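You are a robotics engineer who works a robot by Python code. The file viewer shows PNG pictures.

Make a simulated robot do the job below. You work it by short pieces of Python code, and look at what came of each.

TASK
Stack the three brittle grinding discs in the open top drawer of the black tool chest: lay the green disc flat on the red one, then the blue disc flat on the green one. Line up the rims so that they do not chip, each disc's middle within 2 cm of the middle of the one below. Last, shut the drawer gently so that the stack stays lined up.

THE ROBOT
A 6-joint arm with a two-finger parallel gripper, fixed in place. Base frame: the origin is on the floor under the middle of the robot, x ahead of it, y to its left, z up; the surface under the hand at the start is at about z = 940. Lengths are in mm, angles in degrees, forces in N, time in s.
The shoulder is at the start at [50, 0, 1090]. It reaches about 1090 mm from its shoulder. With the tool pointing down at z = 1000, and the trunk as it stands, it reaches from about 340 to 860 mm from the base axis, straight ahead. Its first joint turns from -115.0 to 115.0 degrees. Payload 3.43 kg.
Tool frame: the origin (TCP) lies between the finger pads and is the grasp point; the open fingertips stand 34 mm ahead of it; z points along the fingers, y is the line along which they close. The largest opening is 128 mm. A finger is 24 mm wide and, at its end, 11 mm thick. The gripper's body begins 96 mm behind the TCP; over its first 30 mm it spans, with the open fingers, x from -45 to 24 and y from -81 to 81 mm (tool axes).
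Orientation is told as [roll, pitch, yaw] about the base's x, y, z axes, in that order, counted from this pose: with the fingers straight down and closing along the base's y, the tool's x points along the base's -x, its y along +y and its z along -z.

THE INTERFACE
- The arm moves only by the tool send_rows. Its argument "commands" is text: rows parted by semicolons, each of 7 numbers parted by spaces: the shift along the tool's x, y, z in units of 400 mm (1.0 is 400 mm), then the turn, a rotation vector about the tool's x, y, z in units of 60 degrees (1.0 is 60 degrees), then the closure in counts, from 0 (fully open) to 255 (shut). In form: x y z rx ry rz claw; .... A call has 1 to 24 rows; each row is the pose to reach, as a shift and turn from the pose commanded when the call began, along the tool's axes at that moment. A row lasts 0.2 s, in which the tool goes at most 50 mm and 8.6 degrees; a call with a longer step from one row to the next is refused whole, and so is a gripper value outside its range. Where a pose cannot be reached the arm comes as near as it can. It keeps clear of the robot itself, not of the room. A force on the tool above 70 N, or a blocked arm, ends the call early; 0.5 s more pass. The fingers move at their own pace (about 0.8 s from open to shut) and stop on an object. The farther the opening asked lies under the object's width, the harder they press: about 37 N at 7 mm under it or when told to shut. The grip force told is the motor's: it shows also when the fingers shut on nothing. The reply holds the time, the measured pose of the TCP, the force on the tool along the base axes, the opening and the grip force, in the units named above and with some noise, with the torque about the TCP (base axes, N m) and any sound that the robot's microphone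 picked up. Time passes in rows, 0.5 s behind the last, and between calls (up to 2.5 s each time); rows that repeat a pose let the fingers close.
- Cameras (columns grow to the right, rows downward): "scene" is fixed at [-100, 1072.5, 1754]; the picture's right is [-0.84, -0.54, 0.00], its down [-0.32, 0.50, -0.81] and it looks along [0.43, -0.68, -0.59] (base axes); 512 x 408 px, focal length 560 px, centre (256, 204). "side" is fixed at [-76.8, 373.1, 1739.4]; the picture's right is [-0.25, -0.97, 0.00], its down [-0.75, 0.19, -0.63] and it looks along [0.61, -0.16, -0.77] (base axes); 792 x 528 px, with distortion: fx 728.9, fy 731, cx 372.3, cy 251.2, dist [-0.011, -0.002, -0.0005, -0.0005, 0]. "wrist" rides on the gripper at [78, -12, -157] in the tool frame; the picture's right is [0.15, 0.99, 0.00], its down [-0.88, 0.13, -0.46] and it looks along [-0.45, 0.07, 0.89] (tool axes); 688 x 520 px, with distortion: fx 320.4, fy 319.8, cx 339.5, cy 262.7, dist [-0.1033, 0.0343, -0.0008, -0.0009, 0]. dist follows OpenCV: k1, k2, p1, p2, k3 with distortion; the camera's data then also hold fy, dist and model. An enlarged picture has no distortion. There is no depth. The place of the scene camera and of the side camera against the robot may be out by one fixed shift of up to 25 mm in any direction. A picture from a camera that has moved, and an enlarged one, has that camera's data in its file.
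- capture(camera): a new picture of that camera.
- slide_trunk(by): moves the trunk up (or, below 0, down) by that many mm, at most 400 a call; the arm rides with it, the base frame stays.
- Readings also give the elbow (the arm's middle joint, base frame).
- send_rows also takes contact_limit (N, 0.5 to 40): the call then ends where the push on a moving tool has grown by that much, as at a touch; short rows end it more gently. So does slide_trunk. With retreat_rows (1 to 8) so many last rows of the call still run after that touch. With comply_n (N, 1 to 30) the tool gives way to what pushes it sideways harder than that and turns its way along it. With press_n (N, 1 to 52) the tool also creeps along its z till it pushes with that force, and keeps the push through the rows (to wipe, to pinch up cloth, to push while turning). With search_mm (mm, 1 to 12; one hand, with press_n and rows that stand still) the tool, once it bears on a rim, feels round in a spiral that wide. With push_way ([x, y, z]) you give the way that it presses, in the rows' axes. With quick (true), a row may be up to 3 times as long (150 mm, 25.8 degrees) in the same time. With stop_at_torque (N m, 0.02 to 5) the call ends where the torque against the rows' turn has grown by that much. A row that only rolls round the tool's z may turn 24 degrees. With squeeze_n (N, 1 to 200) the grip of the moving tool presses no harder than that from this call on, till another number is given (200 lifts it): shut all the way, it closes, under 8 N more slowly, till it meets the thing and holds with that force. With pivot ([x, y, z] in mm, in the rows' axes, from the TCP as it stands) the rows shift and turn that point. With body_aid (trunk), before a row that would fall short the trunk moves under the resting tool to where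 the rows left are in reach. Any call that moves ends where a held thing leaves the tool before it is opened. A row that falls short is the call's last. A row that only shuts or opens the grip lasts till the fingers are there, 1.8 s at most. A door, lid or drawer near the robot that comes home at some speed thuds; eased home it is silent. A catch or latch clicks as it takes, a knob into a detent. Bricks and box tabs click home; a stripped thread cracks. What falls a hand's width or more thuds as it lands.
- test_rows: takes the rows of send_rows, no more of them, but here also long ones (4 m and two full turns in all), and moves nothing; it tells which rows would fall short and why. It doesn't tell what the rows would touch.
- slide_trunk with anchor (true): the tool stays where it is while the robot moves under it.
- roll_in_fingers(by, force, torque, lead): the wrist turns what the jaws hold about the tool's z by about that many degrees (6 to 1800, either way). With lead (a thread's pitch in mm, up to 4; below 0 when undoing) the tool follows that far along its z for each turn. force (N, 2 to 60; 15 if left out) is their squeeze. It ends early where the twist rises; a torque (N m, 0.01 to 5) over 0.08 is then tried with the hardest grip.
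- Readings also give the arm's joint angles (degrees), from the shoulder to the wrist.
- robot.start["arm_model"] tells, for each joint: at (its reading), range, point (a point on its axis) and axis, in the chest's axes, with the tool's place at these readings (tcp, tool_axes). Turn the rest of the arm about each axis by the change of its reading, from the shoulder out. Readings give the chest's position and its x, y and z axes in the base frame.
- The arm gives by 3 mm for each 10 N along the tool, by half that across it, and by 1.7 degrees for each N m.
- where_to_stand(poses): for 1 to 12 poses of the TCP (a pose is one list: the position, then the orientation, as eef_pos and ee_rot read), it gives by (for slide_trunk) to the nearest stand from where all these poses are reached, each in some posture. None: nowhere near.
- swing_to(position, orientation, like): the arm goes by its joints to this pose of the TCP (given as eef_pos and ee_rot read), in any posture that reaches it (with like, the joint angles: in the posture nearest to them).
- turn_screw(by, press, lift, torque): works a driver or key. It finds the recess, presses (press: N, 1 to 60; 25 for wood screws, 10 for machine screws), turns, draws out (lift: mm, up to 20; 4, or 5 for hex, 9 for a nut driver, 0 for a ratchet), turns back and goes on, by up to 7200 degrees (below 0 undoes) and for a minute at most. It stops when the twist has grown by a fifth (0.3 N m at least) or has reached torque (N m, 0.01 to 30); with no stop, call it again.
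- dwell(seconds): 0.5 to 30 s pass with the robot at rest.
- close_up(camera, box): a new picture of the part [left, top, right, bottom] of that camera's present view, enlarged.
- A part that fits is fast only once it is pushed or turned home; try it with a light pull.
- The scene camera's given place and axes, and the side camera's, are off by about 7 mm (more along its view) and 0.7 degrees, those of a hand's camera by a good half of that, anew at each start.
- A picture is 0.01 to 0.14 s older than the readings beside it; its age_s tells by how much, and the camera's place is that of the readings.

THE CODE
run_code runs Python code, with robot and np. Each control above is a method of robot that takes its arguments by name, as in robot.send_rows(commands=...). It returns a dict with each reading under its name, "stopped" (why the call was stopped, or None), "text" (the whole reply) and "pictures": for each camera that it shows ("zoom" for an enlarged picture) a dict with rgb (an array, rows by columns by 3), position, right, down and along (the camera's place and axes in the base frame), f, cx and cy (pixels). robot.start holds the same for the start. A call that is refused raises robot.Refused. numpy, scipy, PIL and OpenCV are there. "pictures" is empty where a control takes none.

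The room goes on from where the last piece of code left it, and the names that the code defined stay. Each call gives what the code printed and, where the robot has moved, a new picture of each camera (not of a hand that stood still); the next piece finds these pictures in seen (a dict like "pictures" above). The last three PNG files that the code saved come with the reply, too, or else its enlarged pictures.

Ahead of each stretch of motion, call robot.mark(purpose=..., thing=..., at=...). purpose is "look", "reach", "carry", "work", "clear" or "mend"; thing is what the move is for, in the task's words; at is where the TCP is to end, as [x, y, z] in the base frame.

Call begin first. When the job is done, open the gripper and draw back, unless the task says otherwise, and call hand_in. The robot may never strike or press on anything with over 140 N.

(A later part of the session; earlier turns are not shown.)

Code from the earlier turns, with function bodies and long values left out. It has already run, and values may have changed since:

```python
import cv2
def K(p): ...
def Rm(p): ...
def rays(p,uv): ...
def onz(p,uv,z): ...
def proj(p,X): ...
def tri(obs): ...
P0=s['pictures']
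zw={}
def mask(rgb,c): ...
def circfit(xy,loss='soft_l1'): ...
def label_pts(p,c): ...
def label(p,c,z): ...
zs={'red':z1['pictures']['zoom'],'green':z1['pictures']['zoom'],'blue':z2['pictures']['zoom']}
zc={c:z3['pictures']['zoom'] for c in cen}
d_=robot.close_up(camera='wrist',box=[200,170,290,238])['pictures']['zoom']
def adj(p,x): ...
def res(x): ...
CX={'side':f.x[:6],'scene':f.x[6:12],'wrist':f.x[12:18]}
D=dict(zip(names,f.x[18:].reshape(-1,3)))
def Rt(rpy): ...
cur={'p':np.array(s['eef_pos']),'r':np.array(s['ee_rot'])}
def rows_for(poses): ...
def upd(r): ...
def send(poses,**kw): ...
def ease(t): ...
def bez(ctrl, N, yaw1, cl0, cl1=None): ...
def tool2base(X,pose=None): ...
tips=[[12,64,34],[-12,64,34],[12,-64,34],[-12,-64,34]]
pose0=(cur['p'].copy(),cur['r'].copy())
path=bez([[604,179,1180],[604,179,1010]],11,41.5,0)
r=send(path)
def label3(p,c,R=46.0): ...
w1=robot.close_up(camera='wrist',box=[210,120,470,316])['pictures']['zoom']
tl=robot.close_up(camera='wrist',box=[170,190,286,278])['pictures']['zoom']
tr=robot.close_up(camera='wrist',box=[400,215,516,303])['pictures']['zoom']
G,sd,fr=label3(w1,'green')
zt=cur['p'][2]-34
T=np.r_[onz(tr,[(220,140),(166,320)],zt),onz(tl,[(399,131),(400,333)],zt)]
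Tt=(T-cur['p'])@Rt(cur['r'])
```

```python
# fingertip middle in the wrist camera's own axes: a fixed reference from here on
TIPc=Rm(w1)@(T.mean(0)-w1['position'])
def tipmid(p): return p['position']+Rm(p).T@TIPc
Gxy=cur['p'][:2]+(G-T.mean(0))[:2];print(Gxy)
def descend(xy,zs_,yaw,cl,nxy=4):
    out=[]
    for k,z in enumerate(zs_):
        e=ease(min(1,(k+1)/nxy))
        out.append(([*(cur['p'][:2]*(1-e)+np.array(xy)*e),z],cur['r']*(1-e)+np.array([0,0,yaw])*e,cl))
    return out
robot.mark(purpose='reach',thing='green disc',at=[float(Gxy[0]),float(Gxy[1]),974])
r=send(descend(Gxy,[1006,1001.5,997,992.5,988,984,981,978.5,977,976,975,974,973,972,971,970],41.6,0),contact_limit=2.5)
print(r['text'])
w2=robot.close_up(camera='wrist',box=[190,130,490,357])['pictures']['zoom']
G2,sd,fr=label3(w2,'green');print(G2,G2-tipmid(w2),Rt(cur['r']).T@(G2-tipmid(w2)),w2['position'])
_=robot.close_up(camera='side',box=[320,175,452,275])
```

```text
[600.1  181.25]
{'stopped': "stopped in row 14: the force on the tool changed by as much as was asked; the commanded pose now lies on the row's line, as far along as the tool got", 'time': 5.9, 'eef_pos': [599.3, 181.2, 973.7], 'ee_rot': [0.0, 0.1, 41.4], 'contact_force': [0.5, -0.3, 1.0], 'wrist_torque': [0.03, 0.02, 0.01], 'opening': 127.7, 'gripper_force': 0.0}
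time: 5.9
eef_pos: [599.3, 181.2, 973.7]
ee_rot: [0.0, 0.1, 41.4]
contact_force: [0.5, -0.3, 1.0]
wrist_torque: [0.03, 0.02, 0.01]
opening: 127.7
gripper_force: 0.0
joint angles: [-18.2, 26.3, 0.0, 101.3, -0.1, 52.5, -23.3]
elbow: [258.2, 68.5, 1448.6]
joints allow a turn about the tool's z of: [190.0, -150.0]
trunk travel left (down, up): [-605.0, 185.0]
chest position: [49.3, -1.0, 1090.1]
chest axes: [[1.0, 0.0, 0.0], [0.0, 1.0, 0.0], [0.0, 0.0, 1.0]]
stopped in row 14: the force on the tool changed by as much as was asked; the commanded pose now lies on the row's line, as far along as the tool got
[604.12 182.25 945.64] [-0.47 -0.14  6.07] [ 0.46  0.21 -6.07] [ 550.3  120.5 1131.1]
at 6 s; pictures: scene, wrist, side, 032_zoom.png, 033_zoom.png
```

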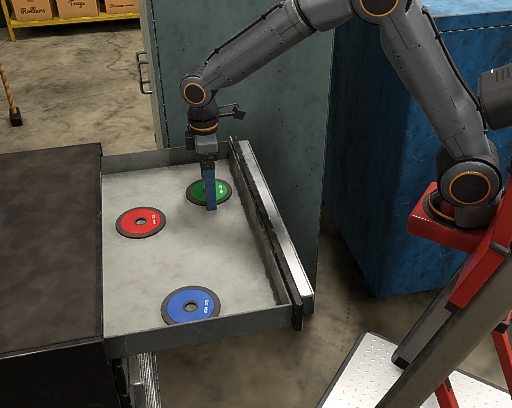

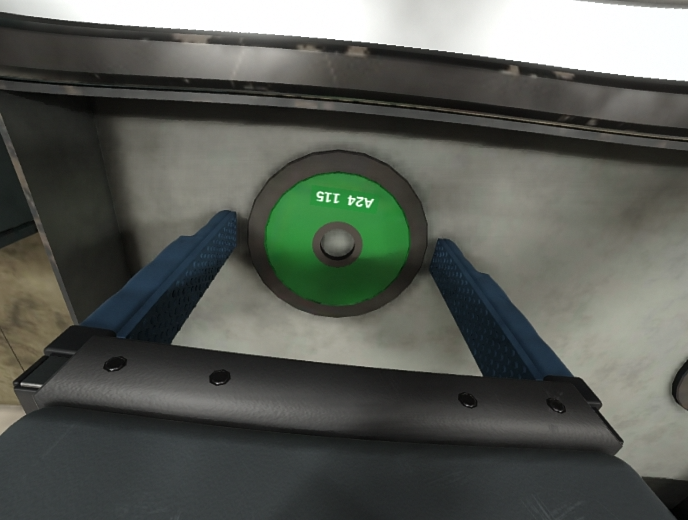

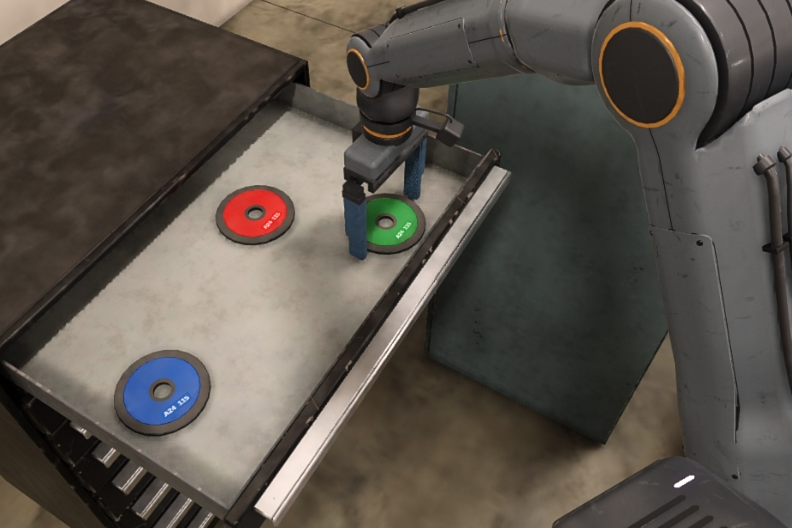

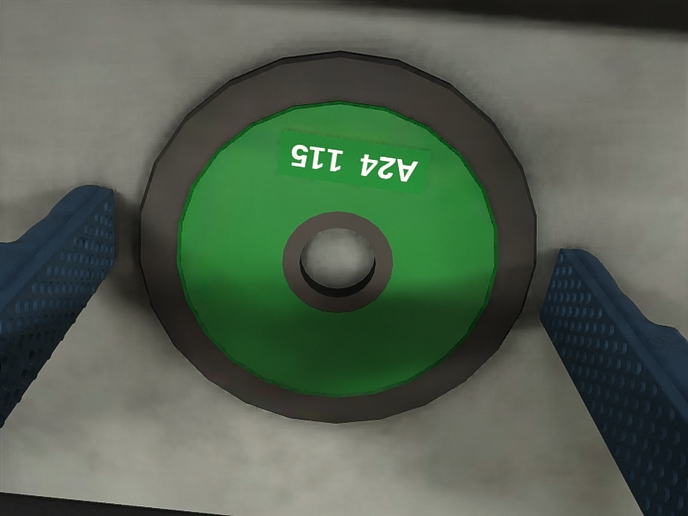

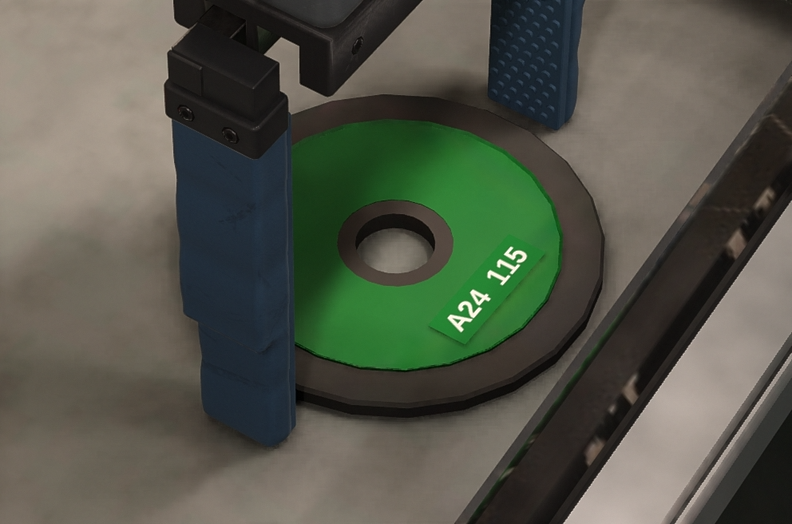

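```python
robot.mark(purpose='reach',thing='green disc',at=[600,181,974.5])
r=upd(robot.send_rows(commands='0 0 -0.002 0 0 0 255; 0 0 -0.002 0 0 0 255; 0 0 -0.002 0 0 0 255',squeeze_n=12))
print(r['text'])
w3=robot.close_up(camera='wrist',box=[190,130,490,357])['pictures']['zoom']
G3,sd,fr=label3(w3,'green');print(G3,Rt(cur['r']).T@(G3-tipmid(w3)),w3['position'])
```

```text
{'stopped': None, 'time': 7.9, 'eef_pos': [600.8, 181.1, 975.0], 'ee_rot': [0.0, 0.1, 41.4], 'contact_force': [-0.9, -0.5, 0.2], 'wrist_torque': [-0.03, 0.01, -0.03], 'opening': 113.2, 'gripper_force': 9.8}
time: 7.9
eef_pos: [600.8, 181.1, 975.0]
ee_rot: [0.0, 0.1, 41.4]
contact_force: [-0.9, -0.5, 0.2]
mean force: [-0.3, -0.94, 0.98]
wrist_torque: [-0.03, 0.01, -0.03]
opening: 113.2
gripper_force: 9.8
joint angles: [-18.2, 26.3, 0.0, 101.2, 0.0, 52.7, -23.3]
elbow: [258.2, 68.5, 1448.6]
joints allow a turn about the tool's z of: [190.0, -150.0]
trunk travel left (down, up): [-605.0, 185.0]
chest position: [49.3, -1.0, 1090.1]
chest axes: [[1.0, 0.0, 0.0], [0.0, 1.0, 0.0], [0.0, 0.0, 1.0]]
[605.34 182.46 947.62] [ 0.69 -0.03 -5.57] [ 551.2  120.8 1133.4]
at 8 s; pictures: scene, wrist, side, 036_zoom.png
```

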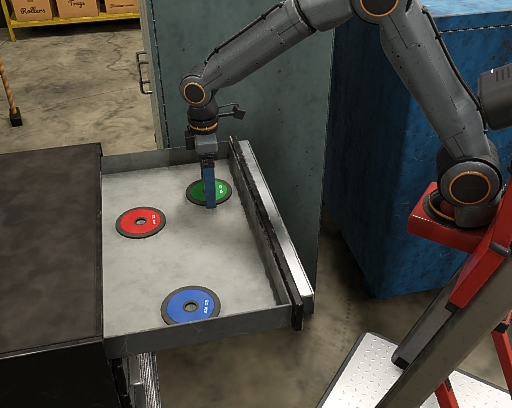

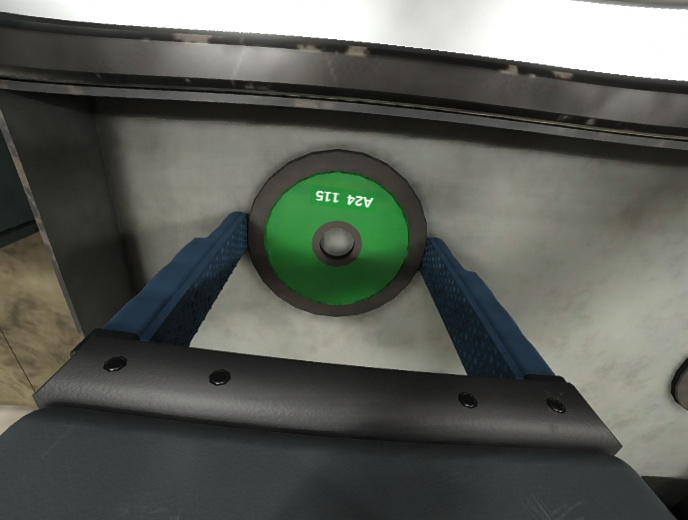

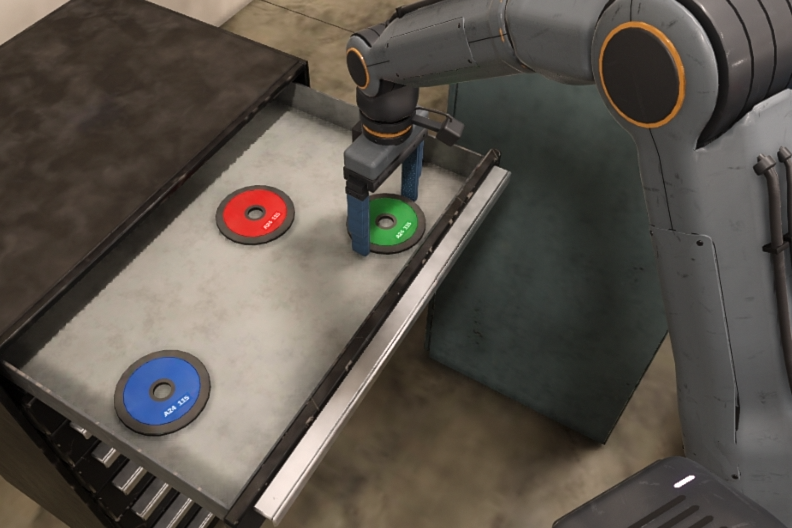

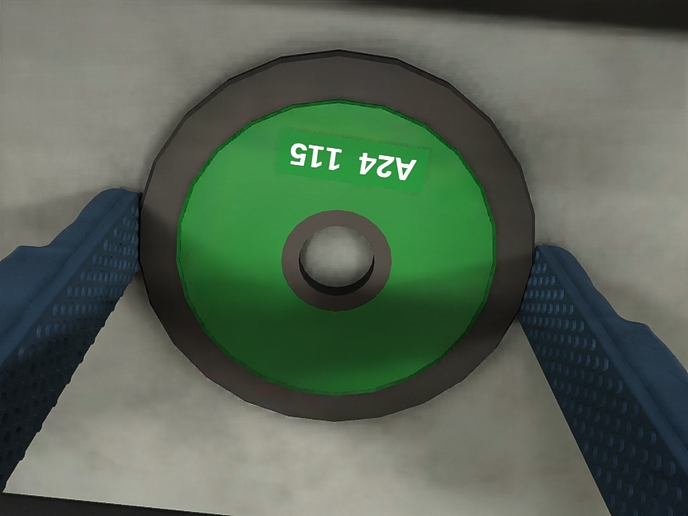

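```python
cur['p']=np.array([600.1,181.2,974.5])
robot.mark(purpose='carry',thing='green disc',at=[662,362,980.5])
path=bez([[600.1,181.2,1040],[662.4,362.4,1040],[662.4,362.4,1000]],12,43,255)
print(np.array([p for p,_,_ in path]))
r=send(path)
w4=robot.close_up(camera='wrist',box=[190,110,490,337])['pictures']['zoom']
G4,sd,fr=label3(w4,'green');print(G4,sd,fr,Rt(cur['r']).T@(G4-tipmid(w4)),w4['position'])
s4=robot.close_up(camera='side',box=[175,150,325,250])['pictures']['zoom']
c4=robot.close_up(camera='scene',box=[95,175,185,247])['pictures']['zoom']
```

```text
[[ 600.17  181.41  978.32]
 [ 601.23  184.5   988.98]
 [ 604.95  195.31 1002.5 ]
 [ 611.49  214.33 1014.01]
 [ 619.89  238.77 1021.95]
 [ 629.22  265.91 1026.32]
 [ 638.66  293.35 1027.34]
 [ 647.43  318.86 1025.24]
 [ 654.8   340.3  1020.2 ]
 [ 660.    355.41 1012.46]
 [ 662.21  361.84 1003.76]
 [ 662.4   362.4  1000.  ]]
{'stopped': None, 'time': 10.6, 'eef_pos': [661.4, 362.1, 1000.7], 'ee_rot': [0.2, 0.0, 42.9], 'contact_force': [-0.4, -0.4, -1.4], 'wrist_torque': [-0.01, -0.01, -0.01], 'opening': 113.2, 'gripper_force': 9.0}
[666.23 363.29 973.01] 0.22749553267642902 0.9829931972789115 [ 0.66 -0.03 -5.62] [ 613.9  299.9 1158.7]
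at 11 s; pictures: scene, wrist, side, 039_zoom.png, 040_zoom.png, 041_zoom.png
```

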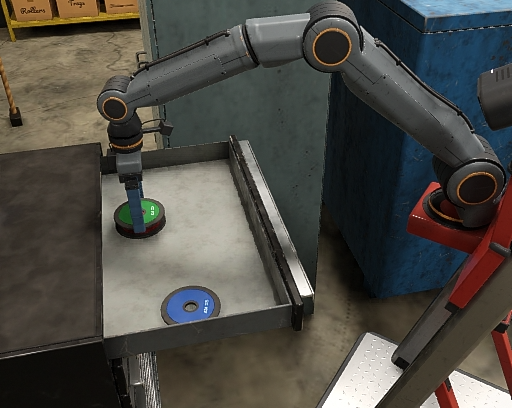

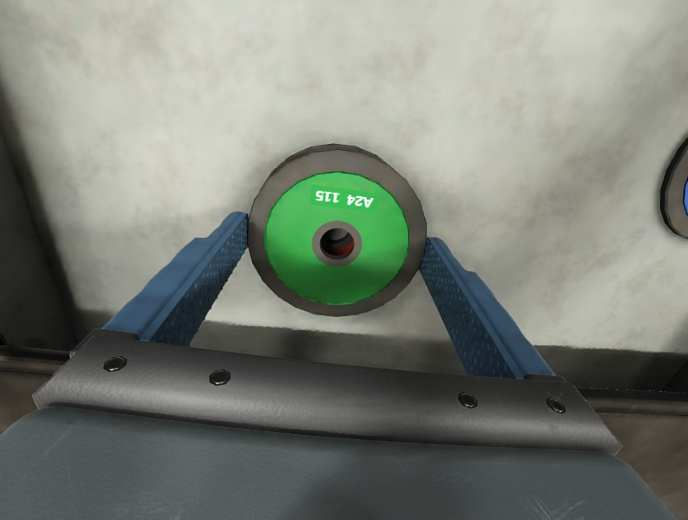

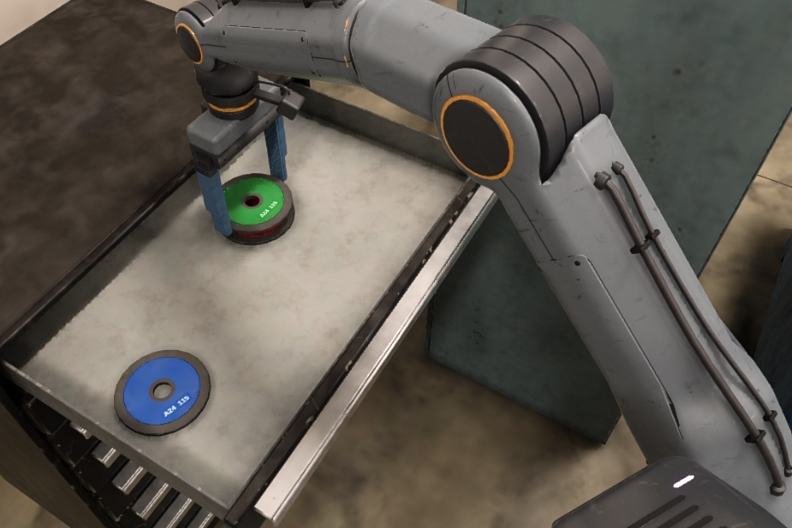

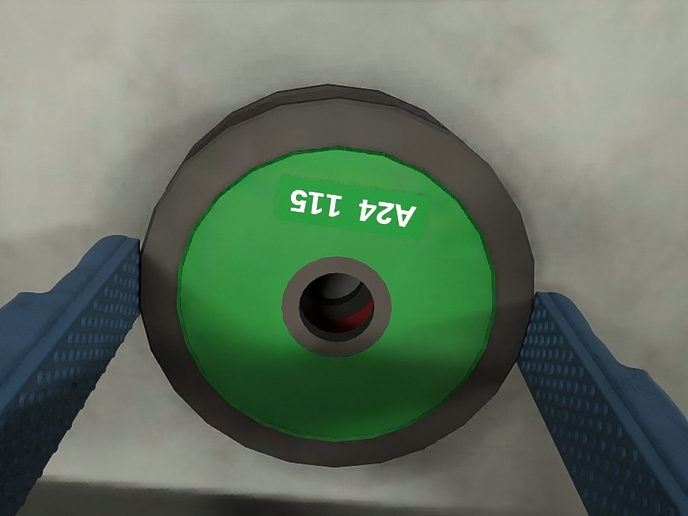

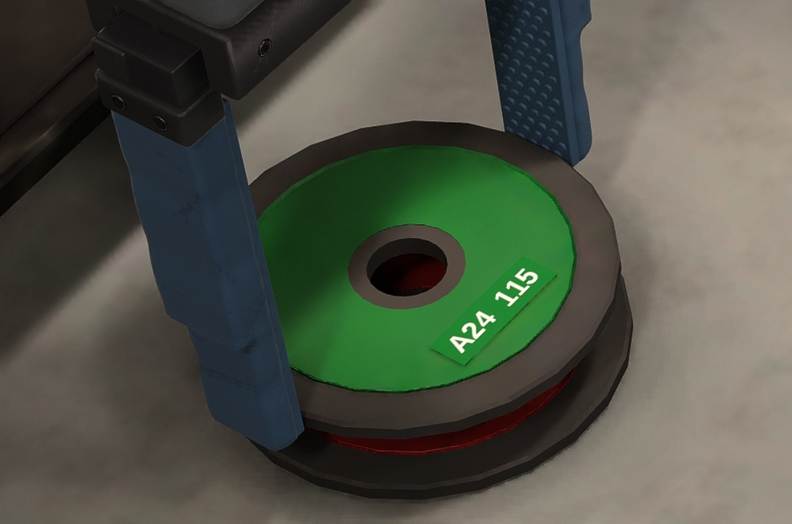

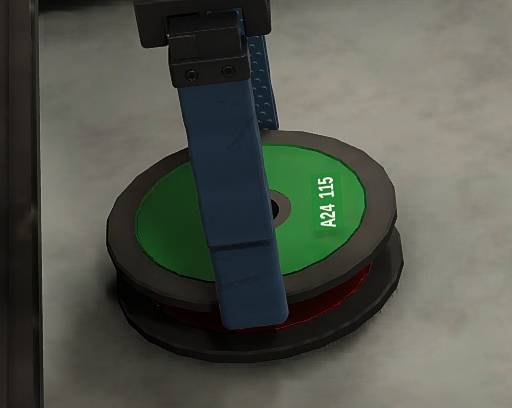

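```python
def hull_label(p,c,z):
    m=cv2.morphologyEx(mask(p['rgb'],c),cv2.MORPH_OPEN,np.ones((3,3),np.uint8))
    cs,_=cv2.findContours(m,cv2.RETR_EXTERNAL,cv2.CHAIN_APPROX_NONE)
    q=np.concatenate([k.reshape(-1,2) for k in cs if cv2.contourArea(k)>500]).astype(float)
    return circfit(onz(p,q,z)[:,:2])
S4=adj(s4,CX['side']);C4=adj(c4,CX['scene'])
a1=hull_label(S4,'green',972);a2=hull_label(C4,'green',972);print(a1,a2,D['red'])
print(tri([(S4,proj(S4,[*a1[0],972])[0]),(C4,proj(C4,[*a2[0],972])[0])]))
print(label(adj(zs['red'],CX['side']),'red',946),label(adj(zc['red'],CX['scene']),'red',946))
```

```text
(array([665.02, 360.65]), np.float64(45.76298444275105), np.float64(0.2528033755499597), np.float64(0.84192037470726)) (array([664.82, 360.56]), np.float64(45.55181109953656), np.float64(0.31752084272398307), np.float64(0.6242690058479532)) [666.21 359.59 945.76]
(array([664.78, 360.65, 972.14]), [0.06969685662339274, 0.06969685662304881])
(array([665.74, 359.55]), np.float64(46.094510515940236), np.float64(0.2138117302682047), np.float64(1.0)) (array([666.21, 360.28]), np.float64(46.194189777207185), np.float64(0.4733762640679155), np.float64(0.9943502824858758))
at 11 s; pictures: none, as the robot has not moved
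```

```python
cur['p']=np.array([662.0,362.3,1000.3])
Sxy=np.array([663.0,361.6])
robot.mark(purpose='carry',thing='green disc',at=[663,361.6,980.3])
r=send(descend(Sxy,[996,991.5,987.5,984.5,982.7,981.7,981,980.3,979.6,978.9,978.2],43,255,3),contact_limit=2.5)
print(r['text'])
w5=robot.close_up(camera='wrist',box=[190,110,490,337])['pictures']['zoom']
G5,sd,fr=label3(w5,'green');print(G5,sd,fr,Rt(cur['r']).T@(G5-tipmid(w5)),w5['position'])
s5=robot.close_up(camera='side',box=[175,155,325,255])['pictures']['zoom']
c5=robot.close_up(camera='scene',box=[95,175,185,247])['pictures']['zoom']
print(hull_label(adj(s5,CX['side']),'green',952),hull_label(adj(c5,CX['scene']),'green',952))
```

```text
{'stopped': "stopped in row 10: the force on the tool changed by as much as was asked; the commanded pose now lies on the row's line, as far along as the tool got", 'time': 13.1, 'eef_pos': [664.2, 362.4, 982.8], 'ee_rot': [-0.4, -0.1, 42.9], 'contact_force': [0.4, -0.5, -1.5], 'wrist_torque': [0.01, 0.01, -0.01], 'opening': 113.2, 'gripper_force': 9.9}
time: 13.1
eef_pos: [664.2, 362.4, 982.8]
ee_rot: [-0.4, -0.1, 42.9]
contact_force: [0.4, -0.5, -1.5]
wrist_torque: [0.01, 0.01, -0.01]
opening: 113.2
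gripper_force: 9.9
joint angles: [-30.6, 42.6, 0.0, 72.1, -0.3, 65.2, -12.2]
elbow: [320.1, 160.7, 1369.7]
joints allow a turn about the tool's z of: [180.0, -160.0]
trunk travel left (down, up): [-605.0, 185.0]
chest position: [49.4, -0.9, 1090.1]
chest axes: [[1.0, 0.0, -0.0001], [0.0, 1.0, -0.0001], [0.0001, 0.0001, 1.0]]
stopped in row 10: the force on the tool changed by as much as was asked; the commanded pose now lies on the row's line, as far along as the tool got
[667.28 362.83 954.44] 0.2376771263099073 0.9771689497716894 [ 0.62 -0.09 -5.51] [ 613.9  300.5 1140.3]
(array([667.83, 360.28]), np.float64(45.93852409218871), np.float64(0.22867481418602573), np.float64(0.8258823529411765)) (array([667.43, 359.5 ]), np.float64(45.72906605589688), np.float64(0.4100160797912079), np.float64(0.4922879177377892))
at 13 s; pictures: scene, wrist, side, 044_zoom.png, 045_zoom.png, 046_zoom.png
```

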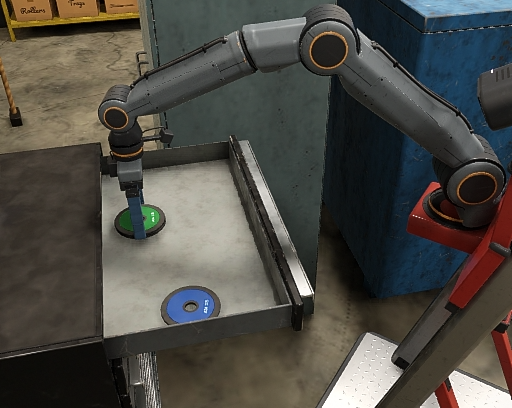

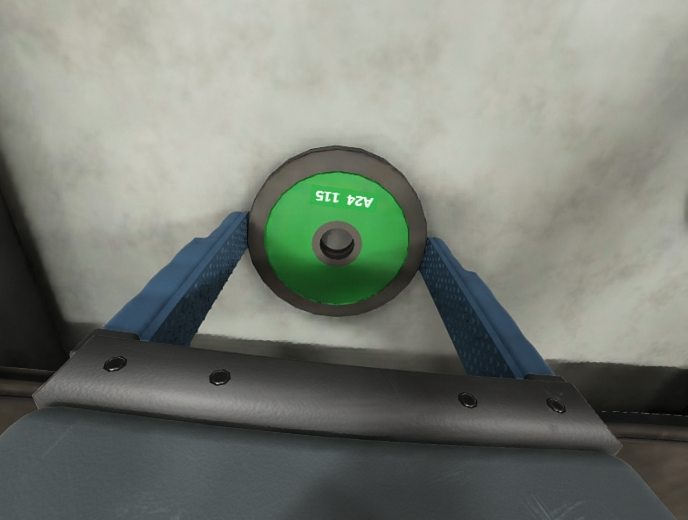

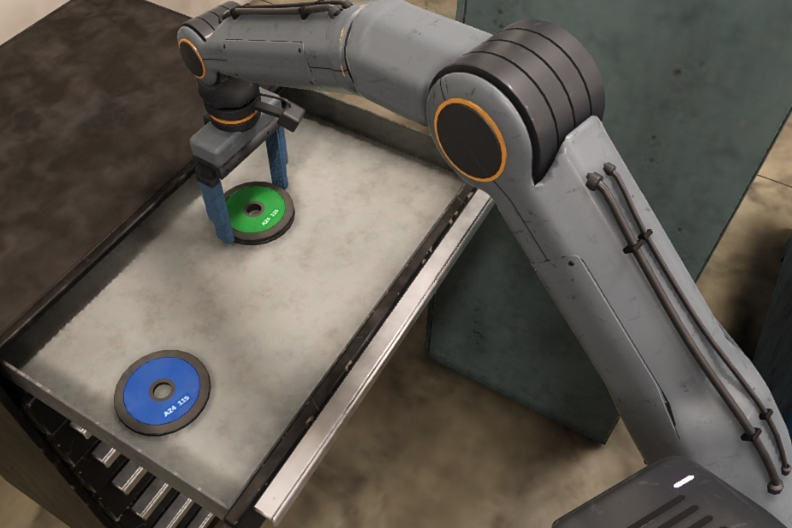

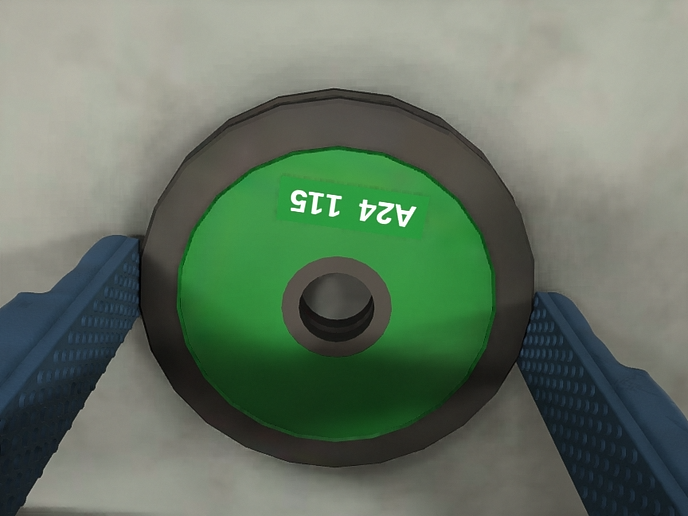

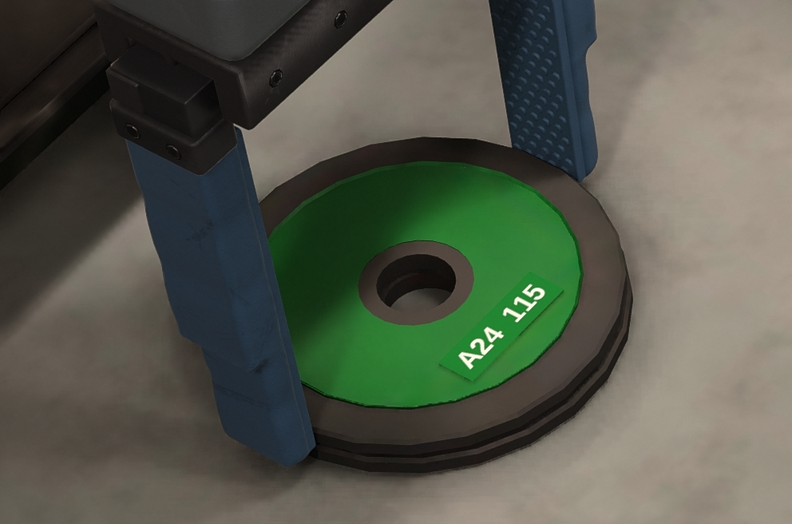

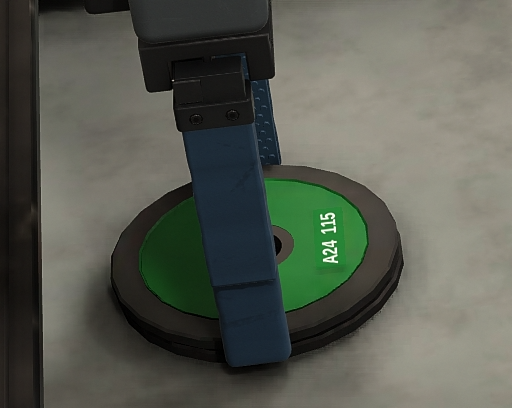

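```python
robot.mark(purpose='clear',thing='green disc',at=[663,362,980.5])
r=upd(robot.send_rows(commands='0 0 0.0035 0 0 0 255; 0 0 0.0035 0 0 0 0'))
s6=robot.close_up(camera='side',box=[175,155,325,255])['pictures']['zoom']
print(hull_label(adj(s6,CX['side']),'green',952))
if r['opening']>126 and not r['stopped']:
    robot.mark(purpose='reach',thing='blue disc',at=[402,511,974.5])
    x,y,_=cur['p']
    path=bez([[x,y,1065],[402,511,1065],[402,511,1005]],13,90.9,0)
    r=send(path)
    w6=robot.close_up(camera='wrist',box=[190,110,490,337])['pictures']['zoom']
    B,sd,fr=label3(w6,'blue');print(B,sd,fr,B-tipmid(w6),Rt(cur['r']).T@(B-tipmid(w6)),w6['position'])
    _=robot.close_up(camera='scene',box=[130,230,270,342])
```

```text
{'stopped': None, 'time': 13.8, 'eef_pos': [663.5, 362.4, 980.9], 'ee_rot': [-0.4, -0.1, 42.9], 'contact_force': [-0.7, -0.7, -0.2], 'wrist_torque': [-0.02, 0.01, -0.01], 'opening': 127.9, 'gripper_force': 0.0}
(array([667.99, 359.79]), np.float64(45.8302574183625), np.float64(0.22894776570502154), np.float64(0.9105882352941177))
{'stopped': None, 'time': 16.8, 'eef_pos': [402.9, 508.4, 1005.2], 'ee_rot': [0.0, -0.2, 90.9], 'contact_force': [-0.6, -0.4, -0.7], 'wrist_torque': [-0.02, 0.03, -0.02], 'opening': 127.9, 'gripper_force': 0.1}
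[404.92 515.01 946.45] 0.18848389866391418 1.0 [  1.87   1.45 -24.96] [-1.34 -1.9  24.96] [ 414.8  430.6 1162.3]
at 17 s; pictures: scene, wrist, side, 049_zoom.png, 051_zoom.png, 052_zoom.png
```

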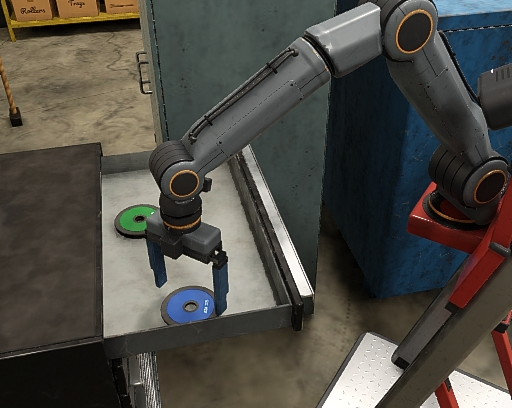

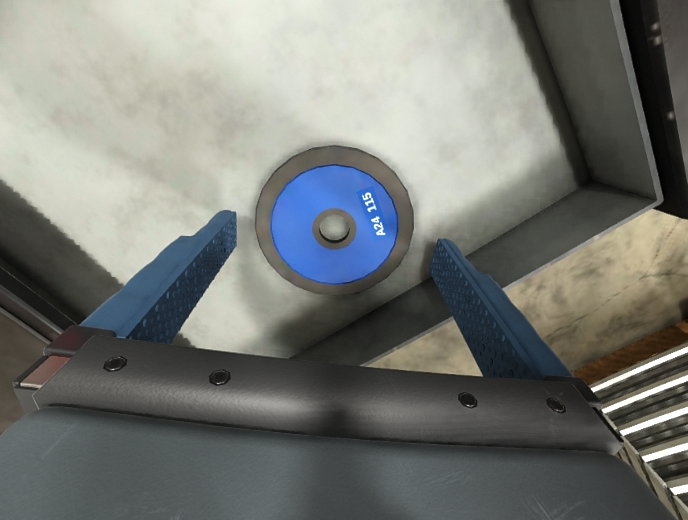

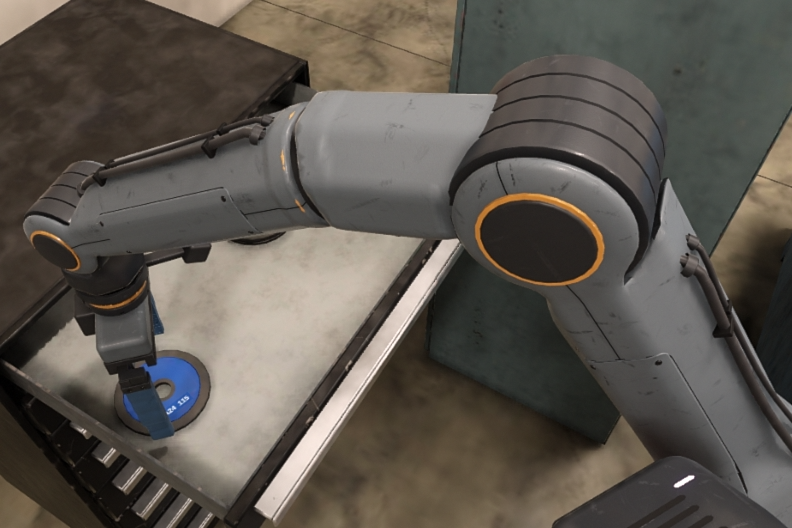

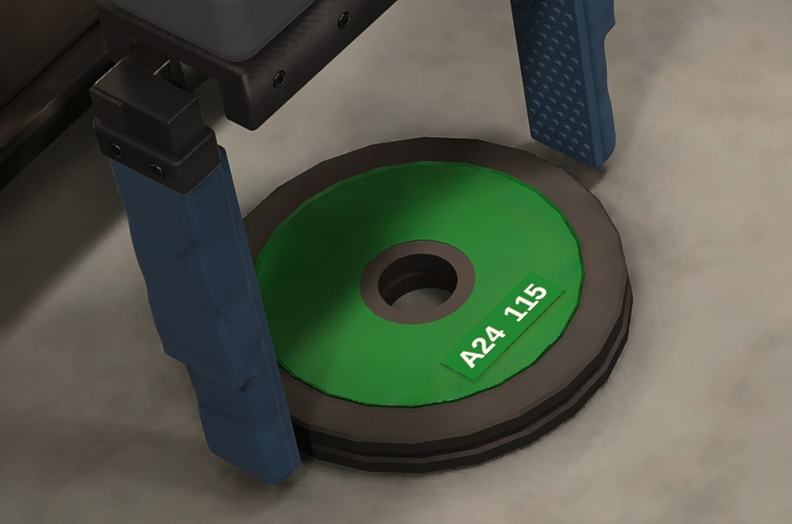

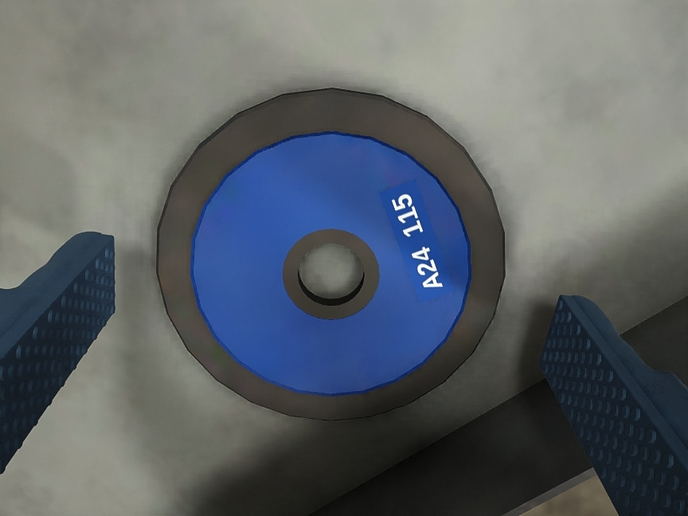

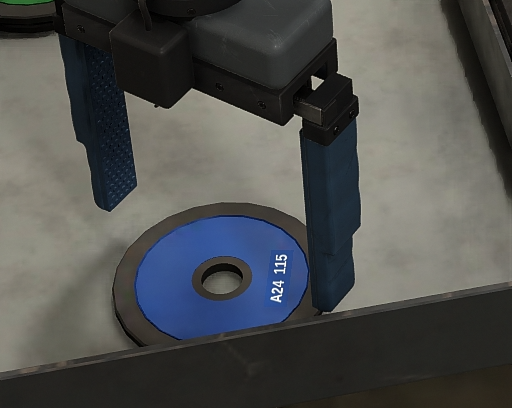

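```python
Bxy=cur['p'][:2]+(B-tipmid(w6))[:2];z0=cur['p'][2]
robot.mark(purpose='reach',thing='blue disc',at=[float(Bxy[0]),float(Bxy[1]),974.7])
r=send(descend(Bxy,z0-np.array([4.3,8.8,13.4,18.2,23,26.6,29,30.4]),90.9,0),contact_limit=3)
w7=robot.close_up(camera='wrist',box=[190,110,490,337])['pictures']['zoom']
B7,sd,fr=label3(w7,'blue');off=Rt(cur['r']).T@(B7-tipmid(w7));print(B7,sd,fr,off,w7['position'])
if not r['stopped'] and abs(off[1])<2 and -6.2<off[2]<-4.8:
    r=upd(robot.send_rows(commands='0 0 0 0 0 0 255',squeeze_n=12))
    w8=robot.close_up(camera='wrist',box=[190,110,490,337])['pictures']['zoom']
    B8,sd,fr=label3(w8,'blue');print(B8,Rt(cur['r']).T@(B8-tipmid(w8)))
```

```text
{'stopped': None, 'time': 18.6, 'eef_pos': [402.6, 511.3, 975.3], 'ee_rot': [0.0, -0.3, 90.8], 'contact_force': [0.5, -0.5, -0.2], 'wrist_torque': [0.03, 0.0, 0.02], 'opening': 127.9, 'gripper_force': 0.0}
[405.37 514.69 944.95] 0.32167263370465243 1.0 [-0.04 -1.   -3.6 ] [ 415.9  431.8 1132.3]
at 19 s; pictures: scene, wrist, side, 055_zoom.png
```

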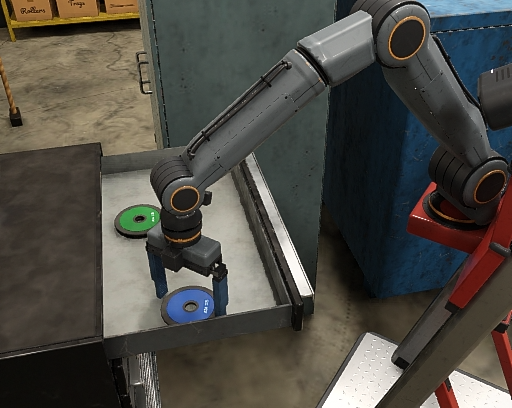

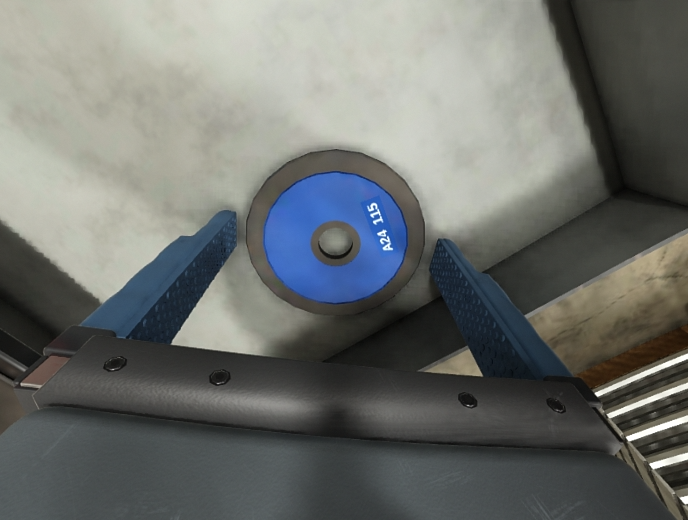

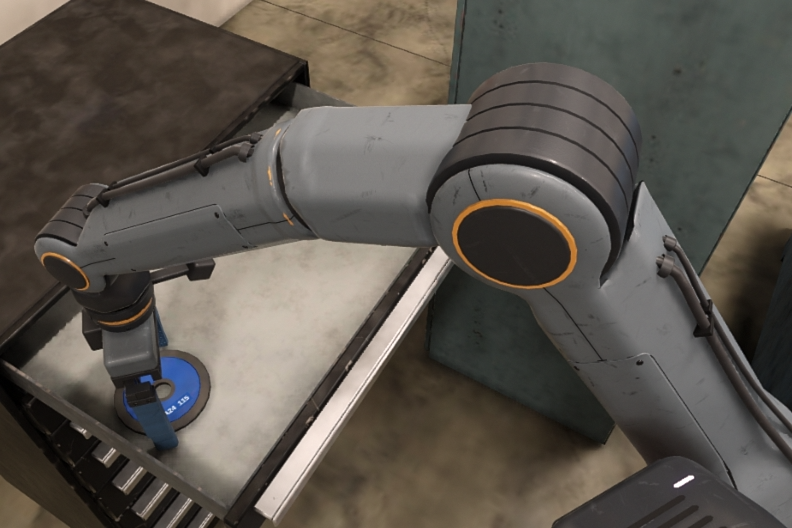

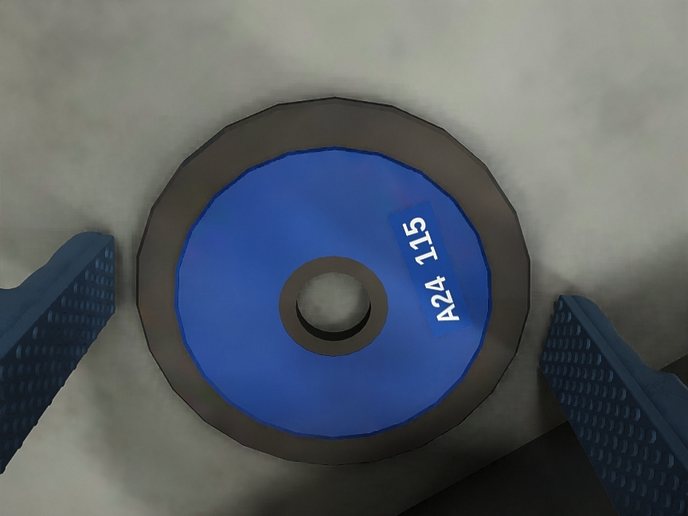

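```python
r=upd(robot.send_rows(commands='0 -0.002 0.0027 0 0 0 255; 0 -0.002 0.0027 0 0 0 255; 0 -0.002 0.0027 0 0 0 255',squeeze_n=12))
w8=robot.close_up(camera='wrist',box=[190,110,490,337])['pictures']['zoom']
B8,sd,fr=label3(w8,'blue');print(B8,sd,Rt(cur['r']).T@(B8-tipmid(w8)))
```

```text
{'stopped': None, 'time': 19.7, 'eef_pos': [404.2, 510.0, 973.7], 'ee_rot': [0.1, 0.2, 90.9], 'contact_force': [-0.1, -0.2, 0.1], 'wrist_torque': [-0.04, 0.03, 0.0], 'opening': 118.9, 'gripper_force': 0.0}
[405.16 513.85 946.72] 0.2834478624644947 [-0.21 -0.33 -5.63]
at 20 s; pictures: scene, wrist, side, 058_zoom.png
```

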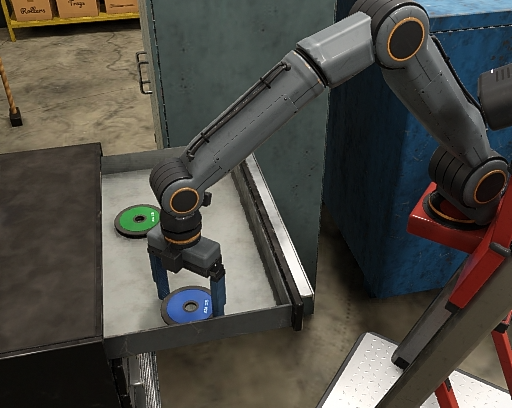

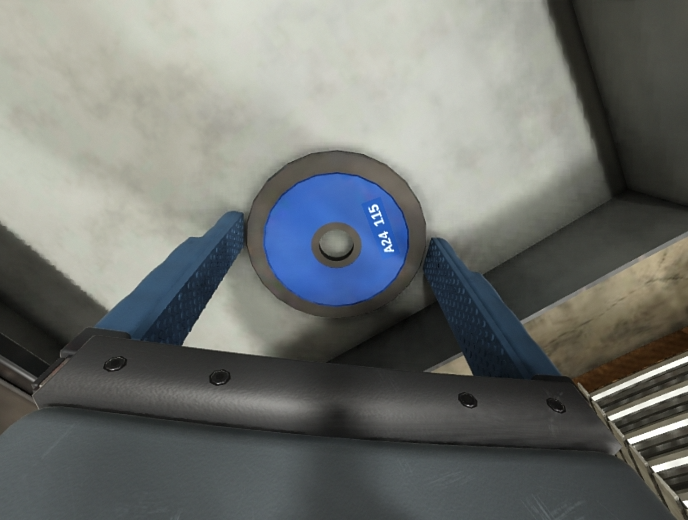

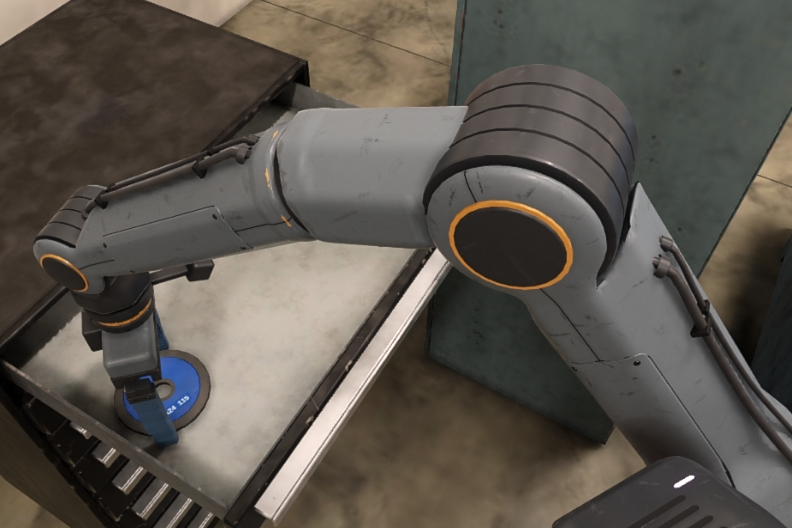

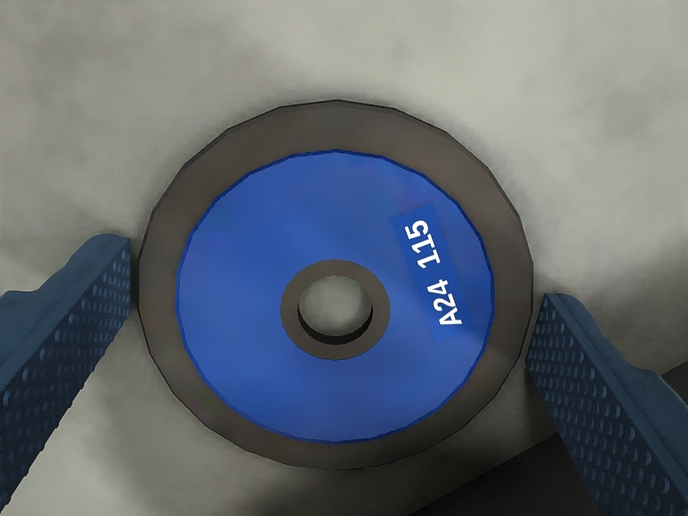

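```python
r=upd(robot.dwell(seconds=0.7))
if r['gripper_force']>6 and 110<r['opening']<116:
    cur['p']=(cur['p']+np.array([404.2,510.0,974.0]))/2
    robot.mark(purpose='carry',thing='blue disc',at=[663,361.6,986.5])
    x,y,_=cur['p']
    path=bez([[x,y,1045],[662.6,361.4,1045],[662.6,361.4,1004]],15,43,255)
    r=send(path)
    w9=robot.close_up(camera='wrist',box=[190,110,490,337])['pictures']['zoom']
    B9,sd,fr=label3(w9,'blue');print(B9,sd,fr,Rt(cur['r']).T@(B9-tipmid(w9)),w9['position'])
    s9=robot.close_up(camera='side',box=[175,150,325,250])['pictures']['zoom']
    c9=robot.close_up(camera='scene',box=[95,175,185,247])['pictures']['zoom']
    S9=adj(s9,CX['side']);C9=adj(c9,CX['scene'])
    a1=hull_label(S9,'blue',976);a2=hull_label(C9,'blue',976);print(a1,a2)
    print(tri([(S9,proj(S9,[*a1[0],976])[0]),(C9,proj(C9,[*a2[0],976])[0])]))
```

```text
{'stopped': None, 'time': 20.7, 'eef_pos': [404.3, 510.1, 973.7], 'ee_rot': [0.1, 0.2, 90.9], 'contact_force': [-0.3, -0.2, 0.1], 'wrist_torque': [0.02, -0.02, 0.0], 'opening': 113.6, 'gripper_force': 10.2}
{'stopped': None, 'time': 23.9, 'eef_pos': [663.7, 362.5, 1003.4], 'ee_rot': [0.1, -0.2, 43.3], 'contact_force': [0.4, 0.3, -1.3], 'wrist_torque': [-0.02, 0.03, -0.02], 'opening': 113.6, 'gripper_force': 10.2}
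[669.72 362.79 976.06] 0.34001804876789865 0.7317972350230415 [-0.19 -0.03 -5.41] [ 616.5  298.6 1161.8]
(array([668.07, 360.63]), np.float64(45.61728639654773), np.float64(0.29701854741874184), np.float64(0.42161775232641374)) (array([667.42, 361.01]), np.float64(45.29605314304715), np.float64(0.30415048799535277), np.float64(0.5802707930367504))
(array([668.01, 360.63, 975.74]), [0.2285643559189155, 0.22856435591911375])
at 24 s; pictures: scene, wrist, side, 062_zoom.png, 063_zoom.png, 064_zoom.png
```

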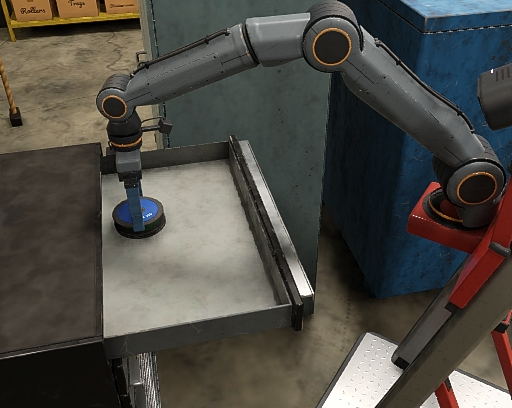

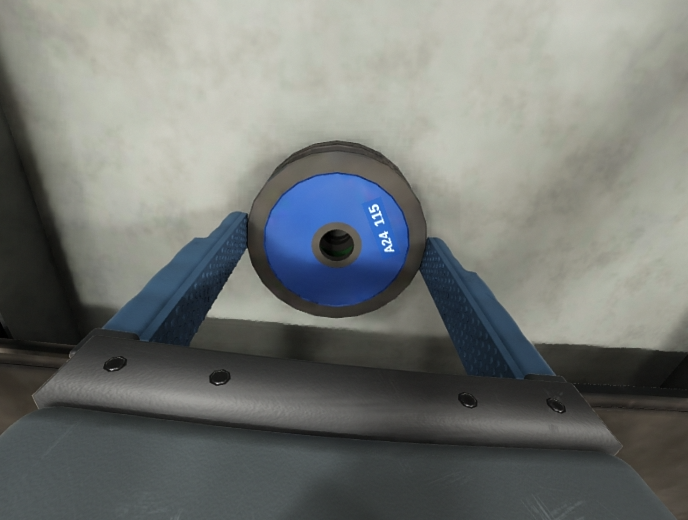

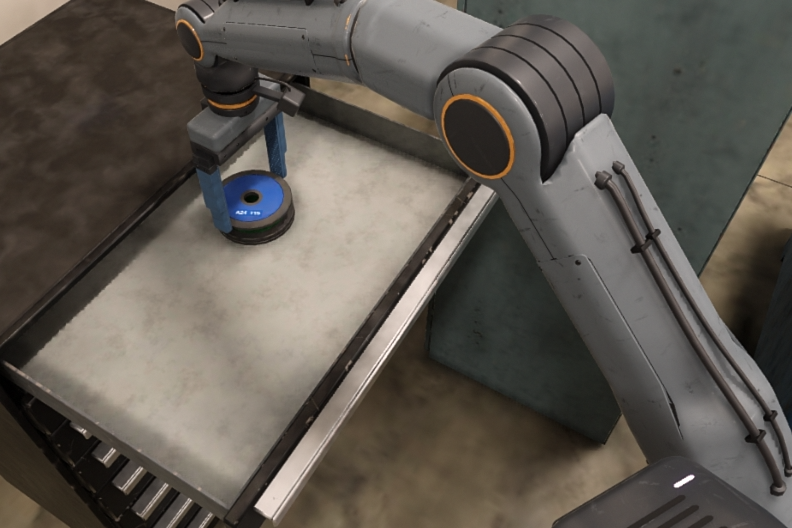

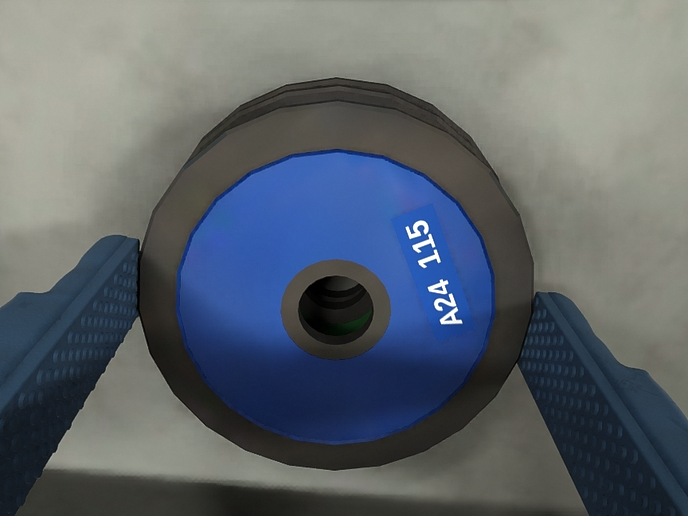

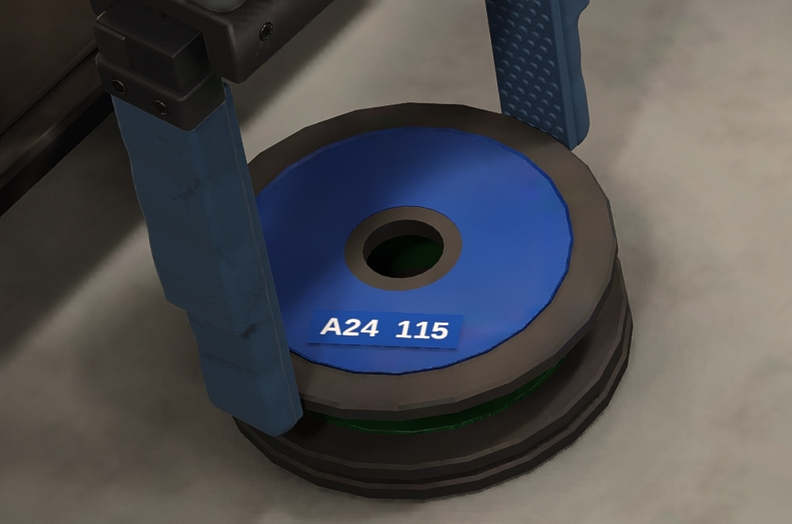

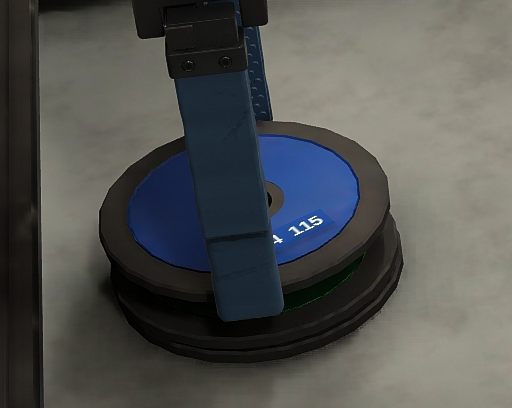

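```python
cur['p'][2]=1003.8
xy=cur['p'][:2]+[-1.4,-0.9]
robot.mark(purpose='carry',thing='blue disc',at=[float(xy[0]),float(xy[1]),987])
r=send(descend(xy,[999.5,995.3,992,989.8,988.5,987.7,987,986.4,985.9],43.2,255,3),contact_limit=3)
wa=robot.close_up(camera='wrist',box=[190,110,490,337])['pictures']['zoom']
Ba,sd,fr=label3(wa,'blue');print(Ba,sd,fr,Rt(cur['r']).T@(Ba-tipmid(wa)),wa['position'])
sa=robot.close_up(camera='side',box=[175,150,325,250])['pictures']['zoom']
ca=robot.close_up(camera='scene',box=[95,175,185,247])['pictures']['zoom']
Sa=adj(sa,CX['side']);Ca=adj(ca,CX['scene'])
a1=hull_label(Sa,'blue',958);a2=hull_label(Ca,'blue',958);print(a1,a2)
print(tri([(Sa,proj(Sa,[*a1[0],958])[0]),(Ca,proj(Ca,[*a2[0],958])[0])]))
```

```text
{'stopped': "stopped in row 8: the force on the tool changed by as much as was asked; the commanded pose now lies on the row's line, as far along as the tool got", 'time': 26.1, 'eef_pos': [662.5, 362.4, 988.1], 'ee_rot': [0.1, -0.2, 43.3], 'contact_force': [0.3, 0.4, -1.9], 'wrist_torque': [-0.03, 0.0, -0.04], 'opening': 113.6, 'gripper_force': 10.4}
[666.76 362.84 959.96] 0.24301100583961316 0.5101860053144376 [-0.24 -0.06 -5.04] [ 613.3  298.  1145.8]
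(array([667.01, 360.13]), np.float64(45.59991852872701), np.float64(0.2966889676596397), np.float64(0.4960835509138381)) (array([666.87, 358.83]), np.float64(45.5308523131035), np.float64(0.3066402371058761), np.float64(0.5908221797323135))
(array([665.5 , 360.14, 959.48]), [0.06358344358410266, 0.06358344358404126])
at 26 s; pictures: scene, wrist, side, 067_zoom.png, 068_zoom.png, 069_zoom.png
```

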